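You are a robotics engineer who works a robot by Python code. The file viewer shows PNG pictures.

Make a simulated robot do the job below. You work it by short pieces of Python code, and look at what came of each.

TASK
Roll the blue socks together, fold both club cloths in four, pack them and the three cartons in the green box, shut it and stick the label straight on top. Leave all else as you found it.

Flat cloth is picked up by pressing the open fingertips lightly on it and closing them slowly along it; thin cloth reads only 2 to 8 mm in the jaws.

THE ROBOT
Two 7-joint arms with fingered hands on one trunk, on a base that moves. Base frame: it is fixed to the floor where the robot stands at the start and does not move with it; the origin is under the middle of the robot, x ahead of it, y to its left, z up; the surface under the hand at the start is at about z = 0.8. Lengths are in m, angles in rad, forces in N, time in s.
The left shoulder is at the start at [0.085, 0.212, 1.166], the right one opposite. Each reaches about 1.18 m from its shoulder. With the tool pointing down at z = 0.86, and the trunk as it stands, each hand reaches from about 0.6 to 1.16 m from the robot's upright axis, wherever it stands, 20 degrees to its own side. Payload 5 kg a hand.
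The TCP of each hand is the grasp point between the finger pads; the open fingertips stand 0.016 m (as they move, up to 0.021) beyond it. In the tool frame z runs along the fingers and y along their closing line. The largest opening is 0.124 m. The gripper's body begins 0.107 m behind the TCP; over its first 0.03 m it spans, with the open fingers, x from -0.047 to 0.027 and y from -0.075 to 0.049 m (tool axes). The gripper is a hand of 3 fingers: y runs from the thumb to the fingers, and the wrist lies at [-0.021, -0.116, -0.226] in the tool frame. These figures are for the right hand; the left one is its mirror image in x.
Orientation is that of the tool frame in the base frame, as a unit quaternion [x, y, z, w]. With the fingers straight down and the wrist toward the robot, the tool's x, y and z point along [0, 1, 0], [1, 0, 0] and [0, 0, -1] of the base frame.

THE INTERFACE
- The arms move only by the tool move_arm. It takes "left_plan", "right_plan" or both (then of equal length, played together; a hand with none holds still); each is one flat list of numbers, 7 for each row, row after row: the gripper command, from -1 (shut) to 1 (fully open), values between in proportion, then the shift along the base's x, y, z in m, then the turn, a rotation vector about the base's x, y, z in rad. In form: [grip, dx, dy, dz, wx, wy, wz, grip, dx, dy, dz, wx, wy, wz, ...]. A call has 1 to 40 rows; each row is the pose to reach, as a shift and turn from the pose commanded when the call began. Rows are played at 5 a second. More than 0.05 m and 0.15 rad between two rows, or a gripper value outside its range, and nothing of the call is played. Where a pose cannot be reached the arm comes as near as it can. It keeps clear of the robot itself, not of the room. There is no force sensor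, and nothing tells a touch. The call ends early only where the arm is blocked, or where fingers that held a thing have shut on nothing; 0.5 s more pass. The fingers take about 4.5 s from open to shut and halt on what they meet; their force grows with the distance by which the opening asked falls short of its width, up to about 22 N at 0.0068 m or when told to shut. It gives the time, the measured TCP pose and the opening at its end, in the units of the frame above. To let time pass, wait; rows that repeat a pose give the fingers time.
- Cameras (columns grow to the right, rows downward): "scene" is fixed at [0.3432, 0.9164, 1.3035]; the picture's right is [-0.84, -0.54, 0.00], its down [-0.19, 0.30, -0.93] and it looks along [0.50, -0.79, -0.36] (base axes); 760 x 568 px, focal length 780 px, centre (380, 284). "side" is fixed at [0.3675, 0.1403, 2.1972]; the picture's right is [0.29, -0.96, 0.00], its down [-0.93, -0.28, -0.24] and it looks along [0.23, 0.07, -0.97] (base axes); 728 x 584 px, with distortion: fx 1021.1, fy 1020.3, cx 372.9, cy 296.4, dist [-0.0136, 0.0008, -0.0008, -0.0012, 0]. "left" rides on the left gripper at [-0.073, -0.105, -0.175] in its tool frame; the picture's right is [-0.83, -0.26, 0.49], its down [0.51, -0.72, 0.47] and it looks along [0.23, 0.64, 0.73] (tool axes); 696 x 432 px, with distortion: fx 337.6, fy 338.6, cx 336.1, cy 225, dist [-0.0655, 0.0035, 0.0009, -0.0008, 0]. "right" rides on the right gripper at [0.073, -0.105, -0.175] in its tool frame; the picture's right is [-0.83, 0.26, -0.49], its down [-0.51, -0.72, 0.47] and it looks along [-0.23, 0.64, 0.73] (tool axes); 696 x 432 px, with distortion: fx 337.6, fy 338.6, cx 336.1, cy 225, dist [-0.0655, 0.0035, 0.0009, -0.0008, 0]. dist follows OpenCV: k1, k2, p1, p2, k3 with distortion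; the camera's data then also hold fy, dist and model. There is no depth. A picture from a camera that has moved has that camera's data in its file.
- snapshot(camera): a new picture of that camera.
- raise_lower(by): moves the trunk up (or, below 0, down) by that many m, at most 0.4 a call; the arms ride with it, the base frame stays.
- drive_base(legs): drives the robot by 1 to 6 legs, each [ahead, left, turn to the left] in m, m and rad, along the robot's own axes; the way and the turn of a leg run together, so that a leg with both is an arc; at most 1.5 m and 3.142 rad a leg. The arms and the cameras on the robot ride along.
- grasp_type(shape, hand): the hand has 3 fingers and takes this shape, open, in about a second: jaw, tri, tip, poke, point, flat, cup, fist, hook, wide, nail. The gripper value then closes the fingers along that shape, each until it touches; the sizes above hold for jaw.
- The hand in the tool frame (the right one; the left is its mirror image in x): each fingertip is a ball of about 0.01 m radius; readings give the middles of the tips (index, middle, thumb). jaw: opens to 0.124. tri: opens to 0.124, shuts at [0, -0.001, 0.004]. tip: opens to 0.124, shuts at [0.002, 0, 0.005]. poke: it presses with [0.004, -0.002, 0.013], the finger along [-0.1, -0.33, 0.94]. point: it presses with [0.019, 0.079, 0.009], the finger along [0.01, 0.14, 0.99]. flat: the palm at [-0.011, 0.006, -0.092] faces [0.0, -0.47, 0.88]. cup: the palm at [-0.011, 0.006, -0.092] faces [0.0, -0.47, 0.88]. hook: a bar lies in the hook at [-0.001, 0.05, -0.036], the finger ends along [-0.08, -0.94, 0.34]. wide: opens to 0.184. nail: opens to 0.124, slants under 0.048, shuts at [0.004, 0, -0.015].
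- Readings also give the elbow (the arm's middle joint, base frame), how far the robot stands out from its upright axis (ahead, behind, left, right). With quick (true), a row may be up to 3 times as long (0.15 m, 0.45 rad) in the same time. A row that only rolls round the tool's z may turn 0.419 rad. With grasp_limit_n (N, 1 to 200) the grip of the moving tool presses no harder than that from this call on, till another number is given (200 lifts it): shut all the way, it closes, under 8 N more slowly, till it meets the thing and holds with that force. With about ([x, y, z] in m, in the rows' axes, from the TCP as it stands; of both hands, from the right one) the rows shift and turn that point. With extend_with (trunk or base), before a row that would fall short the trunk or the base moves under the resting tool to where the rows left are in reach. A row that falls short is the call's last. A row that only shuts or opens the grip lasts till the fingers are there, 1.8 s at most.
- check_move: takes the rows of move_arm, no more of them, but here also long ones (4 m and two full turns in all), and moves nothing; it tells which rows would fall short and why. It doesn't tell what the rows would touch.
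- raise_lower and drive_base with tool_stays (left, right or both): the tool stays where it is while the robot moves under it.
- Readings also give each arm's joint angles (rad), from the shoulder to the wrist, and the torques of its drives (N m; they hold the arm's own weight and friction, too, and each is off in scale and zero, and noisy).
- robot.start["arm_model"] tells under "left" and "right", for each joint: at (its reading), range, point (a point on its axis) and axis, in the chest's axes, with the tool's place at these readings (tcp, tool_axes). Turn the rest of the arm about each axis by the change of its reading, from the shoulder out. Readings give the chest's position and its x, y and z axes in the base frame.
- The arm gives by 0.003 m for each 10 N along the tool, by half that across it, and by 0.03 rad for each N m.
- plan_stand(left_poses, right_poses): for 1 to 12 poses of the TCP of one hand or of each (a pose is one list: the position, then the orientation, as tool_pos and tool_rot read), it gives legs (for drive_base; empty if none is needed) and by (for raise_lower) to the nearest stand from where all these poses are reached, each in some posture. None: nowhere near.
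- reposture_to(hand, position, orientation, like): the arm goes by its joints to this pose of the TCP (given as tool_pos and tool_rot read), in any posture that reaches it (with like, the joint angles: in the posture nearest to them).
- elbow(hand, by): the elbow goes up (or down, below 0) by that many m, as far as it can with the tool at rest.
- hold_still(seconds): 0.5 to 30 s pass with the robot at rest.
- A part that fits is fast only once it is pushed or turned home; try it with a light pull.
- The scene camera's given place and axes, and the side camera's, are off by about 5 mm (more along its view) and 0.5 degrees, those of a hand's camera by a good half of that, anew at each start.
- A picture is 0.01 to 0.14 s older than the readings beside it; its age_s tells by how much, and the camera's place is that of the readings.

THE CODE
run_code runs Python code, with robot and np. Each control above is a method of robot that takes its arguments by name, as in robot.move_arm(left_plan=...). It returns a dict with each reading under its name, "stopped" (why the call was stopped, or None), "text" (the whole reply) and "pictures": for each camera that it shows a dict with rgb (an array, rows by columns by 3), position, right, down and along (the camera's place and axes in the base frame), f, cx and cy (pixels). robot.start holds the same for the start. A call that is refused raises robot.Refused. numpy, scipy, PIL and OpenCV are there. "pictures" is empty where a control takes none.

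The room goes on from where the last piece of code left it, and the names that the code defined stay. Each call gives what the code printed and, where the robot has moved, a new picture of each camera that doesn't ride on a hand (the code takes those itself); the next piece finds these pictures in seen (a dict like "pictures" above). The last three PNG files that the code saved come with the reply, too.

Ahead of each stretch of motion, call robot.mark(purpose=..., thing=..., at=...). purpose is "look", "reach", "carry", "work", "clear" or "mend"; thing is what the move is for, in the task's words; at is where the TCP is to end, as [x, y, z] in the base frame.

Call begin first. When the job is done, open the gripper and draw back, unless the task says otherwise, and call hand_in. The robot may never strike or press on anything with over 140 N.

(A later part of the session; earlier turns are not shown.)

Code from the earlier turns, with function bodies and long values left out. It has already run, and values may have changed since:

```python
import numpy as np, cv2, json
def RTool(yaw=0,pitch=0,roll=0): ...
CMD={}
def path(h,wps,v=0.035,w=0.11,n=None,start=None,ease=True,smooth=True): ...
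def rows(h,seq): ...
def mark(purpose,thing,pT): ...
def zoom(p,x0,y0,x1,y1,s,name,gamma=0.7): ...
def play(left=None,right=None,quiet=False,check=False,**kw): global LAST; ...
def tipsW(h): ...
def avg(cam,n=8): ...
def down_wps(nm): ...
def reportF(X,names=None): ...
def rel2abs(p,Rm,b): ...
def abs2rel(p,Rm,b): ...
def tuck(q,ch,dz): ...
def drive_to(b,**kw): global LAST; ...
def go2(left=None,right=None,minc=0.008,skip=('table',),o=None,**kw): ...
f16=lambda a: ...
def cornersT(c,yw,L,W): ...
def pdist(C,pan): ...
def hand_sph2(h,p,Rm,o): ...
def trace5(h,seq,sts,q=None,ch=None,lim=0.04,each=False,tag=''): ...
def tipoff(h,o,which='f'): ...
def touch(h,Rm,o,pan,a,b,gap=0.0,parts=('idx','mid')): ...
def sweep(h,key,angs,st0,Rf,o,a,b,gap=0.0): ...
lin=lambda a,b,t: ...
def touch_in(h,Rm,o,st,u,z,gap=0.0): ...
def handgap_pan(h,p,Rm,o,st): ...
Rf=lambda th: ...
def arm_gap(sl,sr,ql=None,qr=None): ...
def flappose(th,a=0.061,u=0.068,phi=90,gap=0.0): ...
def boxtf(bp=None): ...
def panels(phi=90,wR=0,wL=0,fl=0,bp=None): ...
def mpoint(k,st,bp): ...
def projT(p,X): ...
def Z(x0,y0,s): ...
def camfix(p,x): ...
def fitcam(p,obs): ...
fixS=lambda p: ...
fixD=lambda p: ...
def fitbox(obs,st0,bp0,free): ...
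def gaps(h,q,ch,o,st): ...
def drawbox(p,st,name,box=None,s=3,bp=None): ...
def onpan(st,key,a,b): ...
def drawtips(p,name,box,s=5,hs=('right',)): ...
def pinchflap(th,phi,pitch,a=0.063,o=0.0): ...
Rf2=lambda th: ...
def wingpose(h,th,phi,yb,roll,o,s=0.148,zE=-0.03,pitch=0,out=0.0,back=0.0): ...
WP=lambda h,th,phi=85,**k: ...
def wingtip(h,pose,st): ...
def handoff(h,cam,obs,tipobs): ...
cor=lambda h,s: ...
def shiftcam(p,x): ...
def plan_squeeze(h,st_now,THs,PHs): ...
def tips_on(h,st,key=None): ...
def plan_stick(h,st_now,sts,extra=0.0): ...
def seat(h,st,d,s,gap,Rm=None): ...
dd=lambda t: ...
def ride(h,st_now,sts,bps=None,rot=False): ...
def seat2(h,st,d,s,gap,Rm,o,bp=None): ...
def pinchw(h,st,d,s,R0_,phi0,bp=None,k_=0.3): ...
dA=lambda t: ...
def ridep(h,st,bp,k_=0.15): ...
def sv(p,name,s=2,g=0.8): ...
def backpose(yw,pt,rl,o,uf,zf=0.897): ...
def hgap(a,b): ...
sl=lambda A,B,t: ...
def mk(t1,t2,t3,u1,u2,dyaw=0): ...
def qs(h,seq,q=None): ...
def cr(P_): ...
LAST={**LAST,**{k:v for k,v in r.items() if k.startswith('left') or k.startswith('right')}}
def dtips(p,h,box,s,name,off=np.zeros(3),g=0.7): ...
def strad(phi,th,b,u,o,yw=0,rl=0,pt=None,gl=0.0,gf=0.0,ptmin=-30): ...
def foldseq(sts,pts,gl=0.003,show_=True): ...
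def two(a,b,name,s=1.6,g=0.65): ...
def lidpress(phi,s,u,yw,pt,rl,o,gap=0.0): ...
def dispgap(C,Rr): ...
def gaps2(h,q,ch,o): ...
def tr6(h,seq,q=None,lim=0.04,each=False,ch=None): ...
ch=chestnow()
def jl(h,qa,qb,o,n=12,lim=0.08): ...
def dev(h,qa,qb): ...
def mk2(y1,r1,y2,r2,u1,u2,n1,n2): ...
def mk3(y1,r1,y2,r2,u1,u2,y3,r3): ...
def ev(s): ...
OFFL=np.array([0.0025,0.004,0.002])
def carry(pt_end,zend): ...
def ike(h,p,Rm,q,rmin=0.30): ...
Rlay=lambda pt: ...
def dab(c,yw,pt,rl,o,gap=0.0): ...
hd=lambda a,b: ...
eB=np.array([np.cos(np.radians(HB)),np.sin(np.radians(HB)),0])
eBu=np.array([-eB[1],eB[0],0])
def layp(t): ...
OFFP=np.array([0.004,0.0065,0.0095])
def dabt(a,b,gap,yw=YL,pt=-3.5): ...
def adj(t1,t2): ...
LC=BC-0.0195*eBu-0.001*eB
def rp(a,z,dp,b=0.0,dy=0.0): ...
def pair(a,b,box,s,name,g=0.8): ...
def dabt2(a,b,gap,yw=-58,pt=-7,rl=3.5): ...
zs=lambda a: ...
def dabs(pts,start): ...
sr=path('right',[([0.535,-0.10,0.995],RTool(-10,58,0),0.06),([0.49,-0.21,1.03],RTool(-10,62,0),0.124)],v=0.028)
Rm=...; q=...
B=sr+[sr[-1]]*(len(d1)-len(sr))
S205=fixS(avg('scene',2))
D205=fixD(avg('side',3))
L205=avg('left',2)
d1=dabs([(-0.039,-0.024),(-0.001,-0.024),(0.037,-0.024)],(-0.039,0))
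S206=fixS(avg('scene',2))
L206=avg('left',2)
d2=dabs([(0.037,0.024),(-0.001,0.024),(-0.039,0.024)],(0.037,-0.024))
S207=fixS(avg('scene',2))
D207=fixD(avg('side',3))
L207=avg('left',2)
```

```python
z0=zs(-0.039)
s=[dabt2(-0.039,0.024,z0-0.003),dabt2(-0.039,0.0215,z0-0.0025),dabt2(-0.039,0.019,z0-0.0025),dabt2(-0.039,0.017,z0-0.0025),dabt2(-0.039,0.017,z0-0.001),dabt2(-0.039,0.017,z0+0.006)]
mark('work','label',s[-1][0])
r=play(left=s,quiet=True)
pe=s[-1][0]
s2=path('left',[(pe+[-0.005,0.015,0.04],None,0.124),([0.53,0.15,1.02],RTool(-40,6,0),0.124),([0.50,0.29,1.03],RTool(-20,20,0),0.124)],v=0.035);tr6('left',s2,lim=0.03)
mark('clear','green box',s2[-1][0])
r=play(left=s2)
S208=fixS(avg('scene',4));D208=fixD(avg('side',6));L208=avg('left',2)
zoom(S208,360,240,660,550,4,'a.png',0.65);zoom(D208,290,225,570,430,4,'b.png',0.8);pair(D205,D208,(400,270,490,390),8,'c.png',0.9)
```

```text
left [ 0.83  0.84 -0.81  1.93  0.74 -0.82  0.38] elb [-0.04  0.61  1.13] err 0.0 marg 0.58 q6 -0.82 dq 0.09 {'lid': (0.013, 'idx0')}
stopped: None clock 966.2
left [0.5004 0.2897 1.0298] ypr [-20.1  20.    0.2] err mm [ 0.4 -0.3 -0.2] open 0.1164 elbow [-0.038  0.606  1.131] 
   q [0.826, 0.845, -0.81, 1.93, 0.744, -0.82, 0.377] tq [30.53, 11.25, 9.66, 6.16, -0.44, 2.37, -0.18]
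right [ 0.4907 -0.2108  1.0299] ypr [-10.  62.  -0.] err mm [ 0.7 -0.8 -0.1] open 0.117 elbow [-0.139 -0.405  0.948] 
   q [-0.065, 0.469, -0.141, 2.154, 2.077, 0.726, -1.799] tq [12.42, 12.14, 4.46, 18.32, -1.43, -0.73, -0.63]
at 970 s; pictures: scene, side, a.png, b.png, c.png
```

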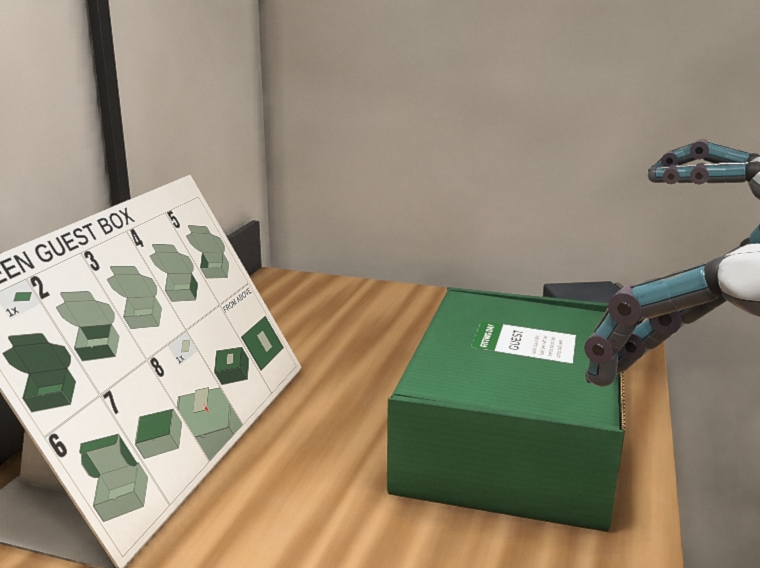

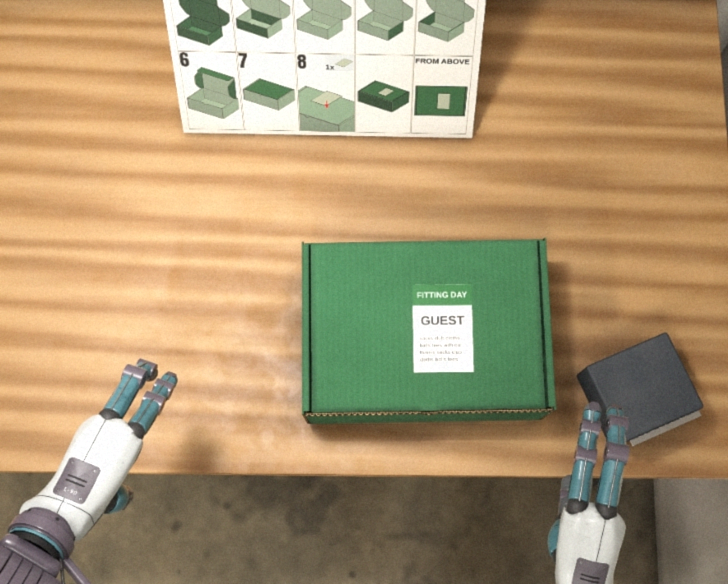

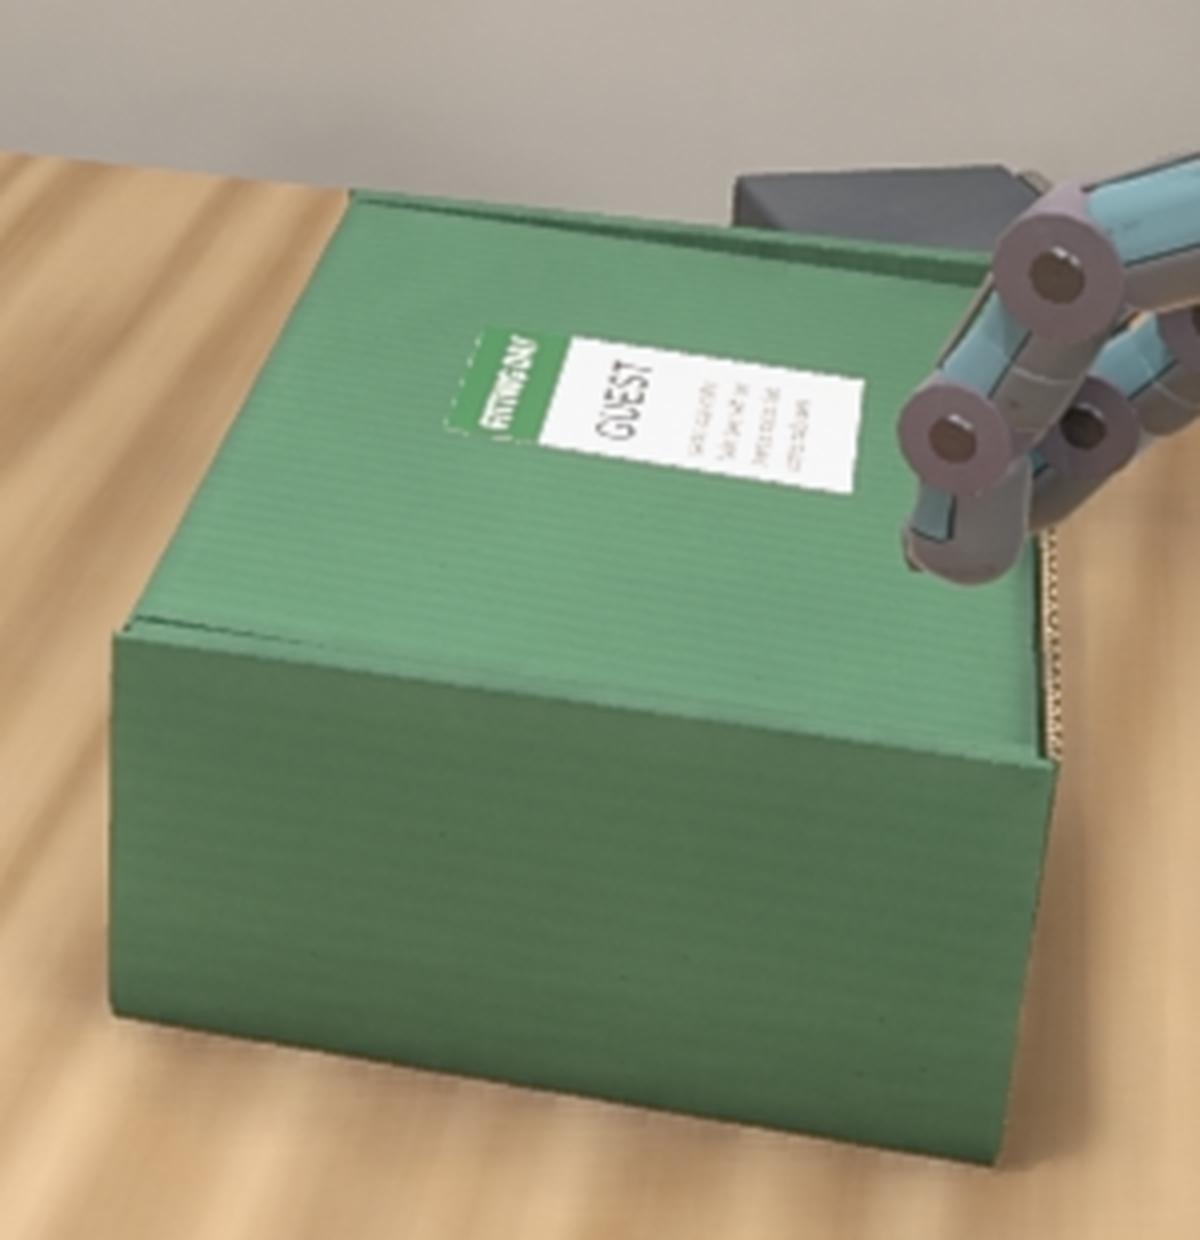

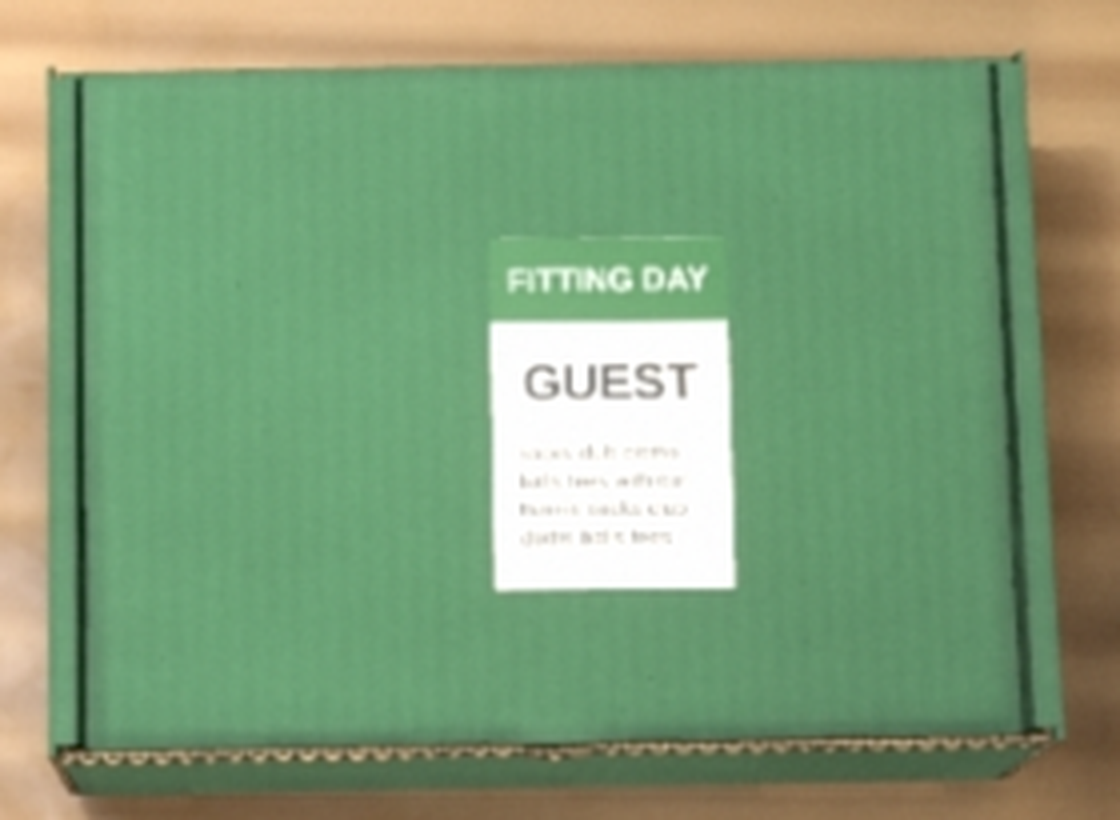

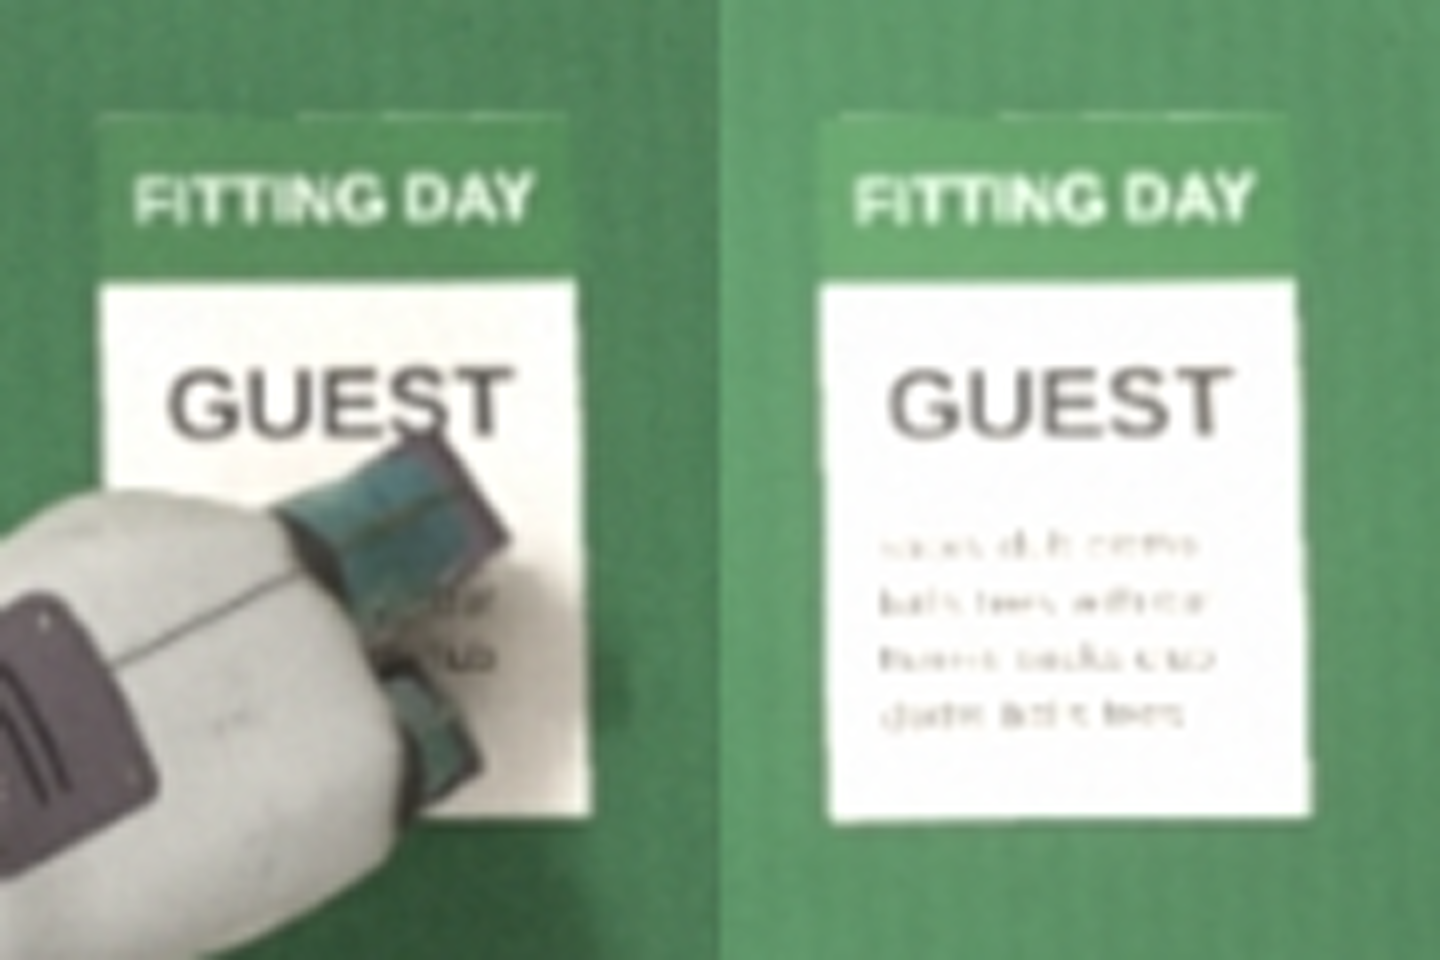

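```python
from PIL import Image
for cam in ["scene","side"]:
    r = robot.snapshot(camera=cam)
    p = r["pictures"][cam]
    im = Image.fromarray(np.asarray(p["rgb"]).astype(np.uint8))
    im = im.resize((im.width*2, im.height*2), Image.LANCZOS)
    im.save(f"final_{cam}.png")
print(r["text"][:1500])
```

```text
taken
at 973 s; pictures: final_scene.png, final_side.png
```

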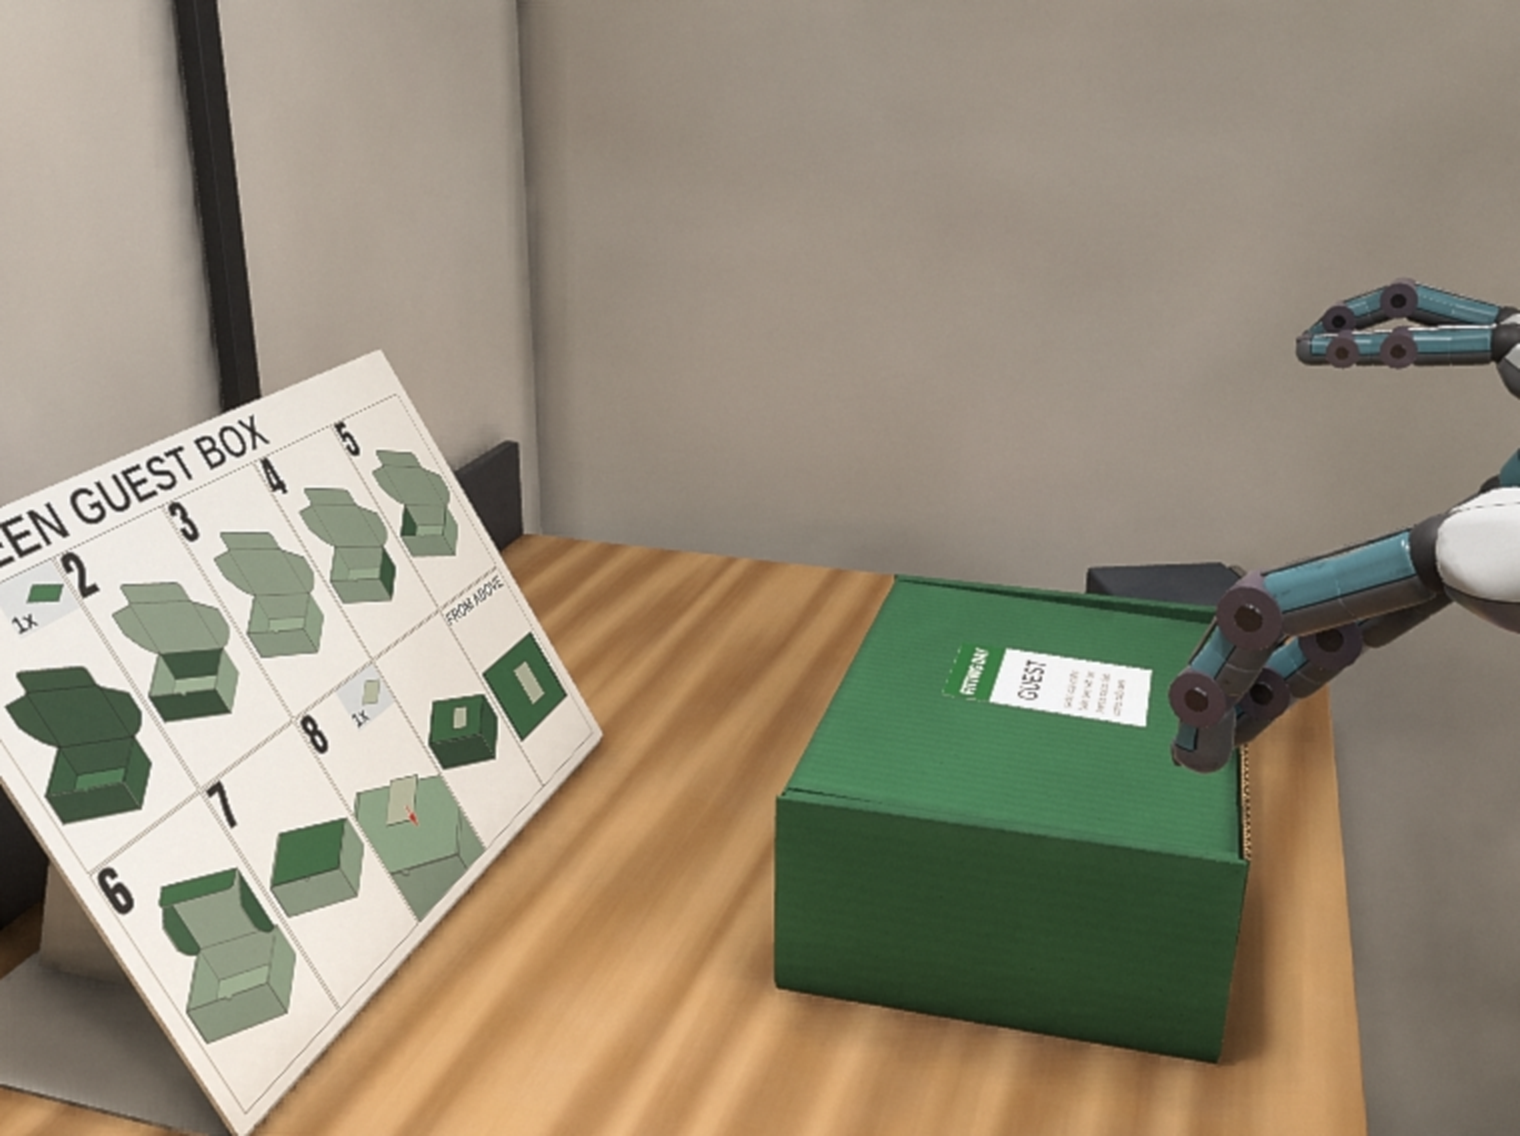

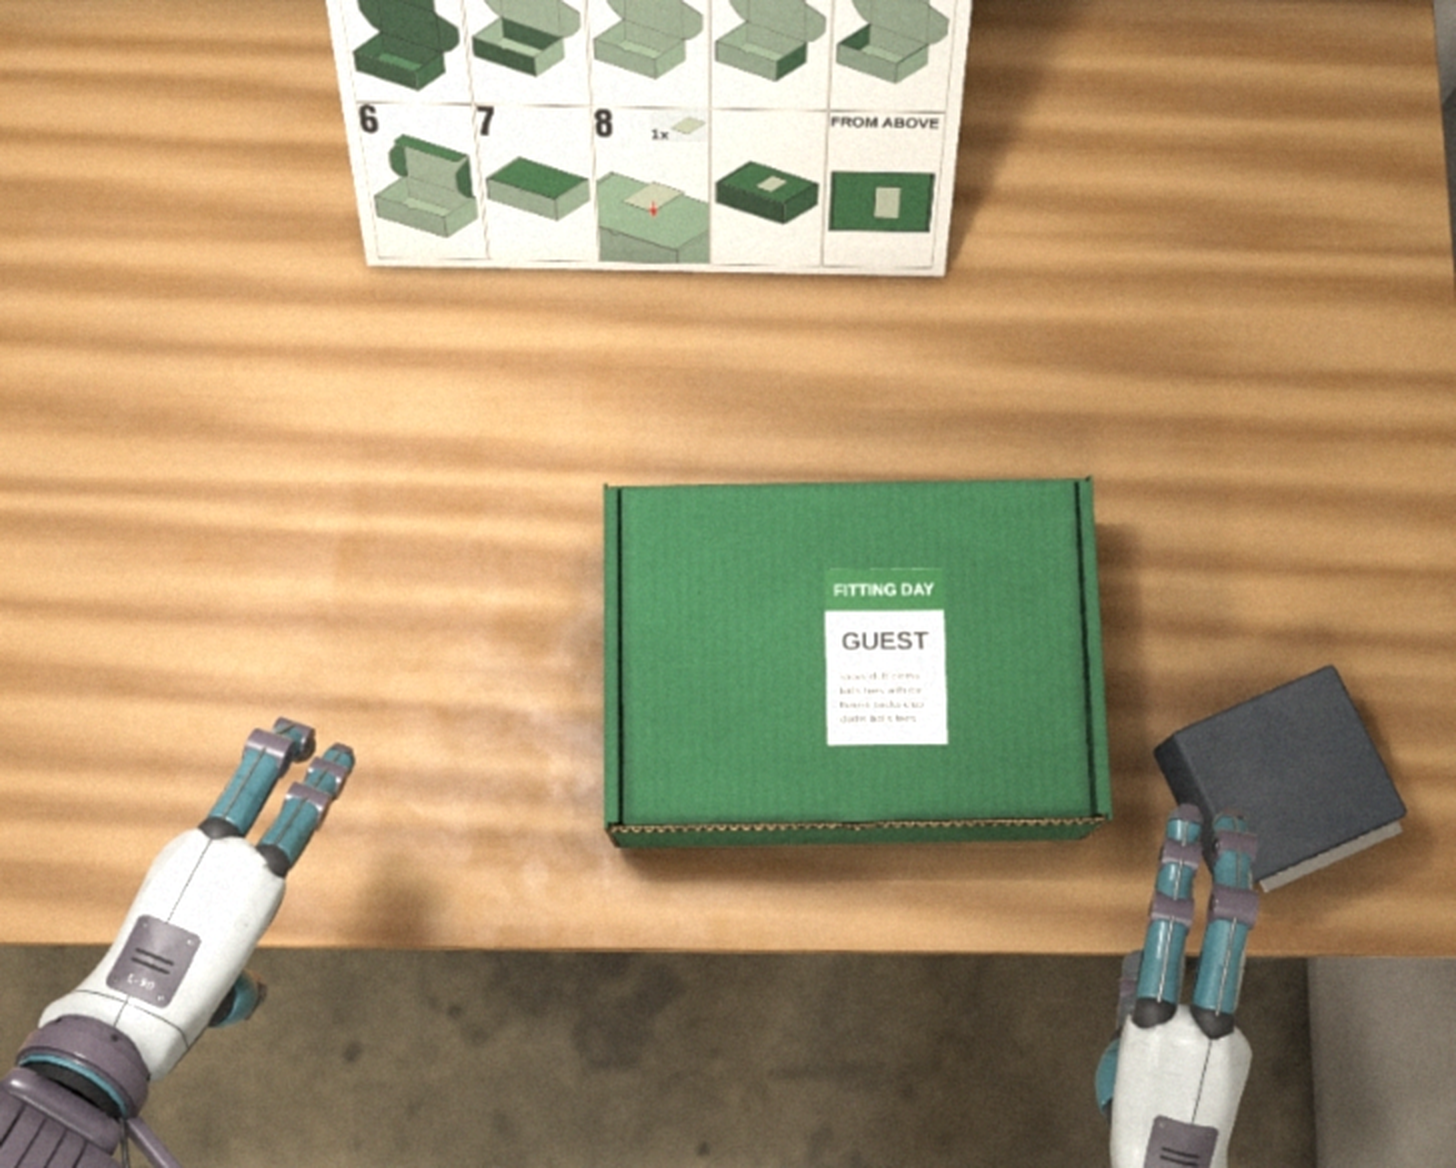

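Request:
hand_in()

```text
Handed in.
```

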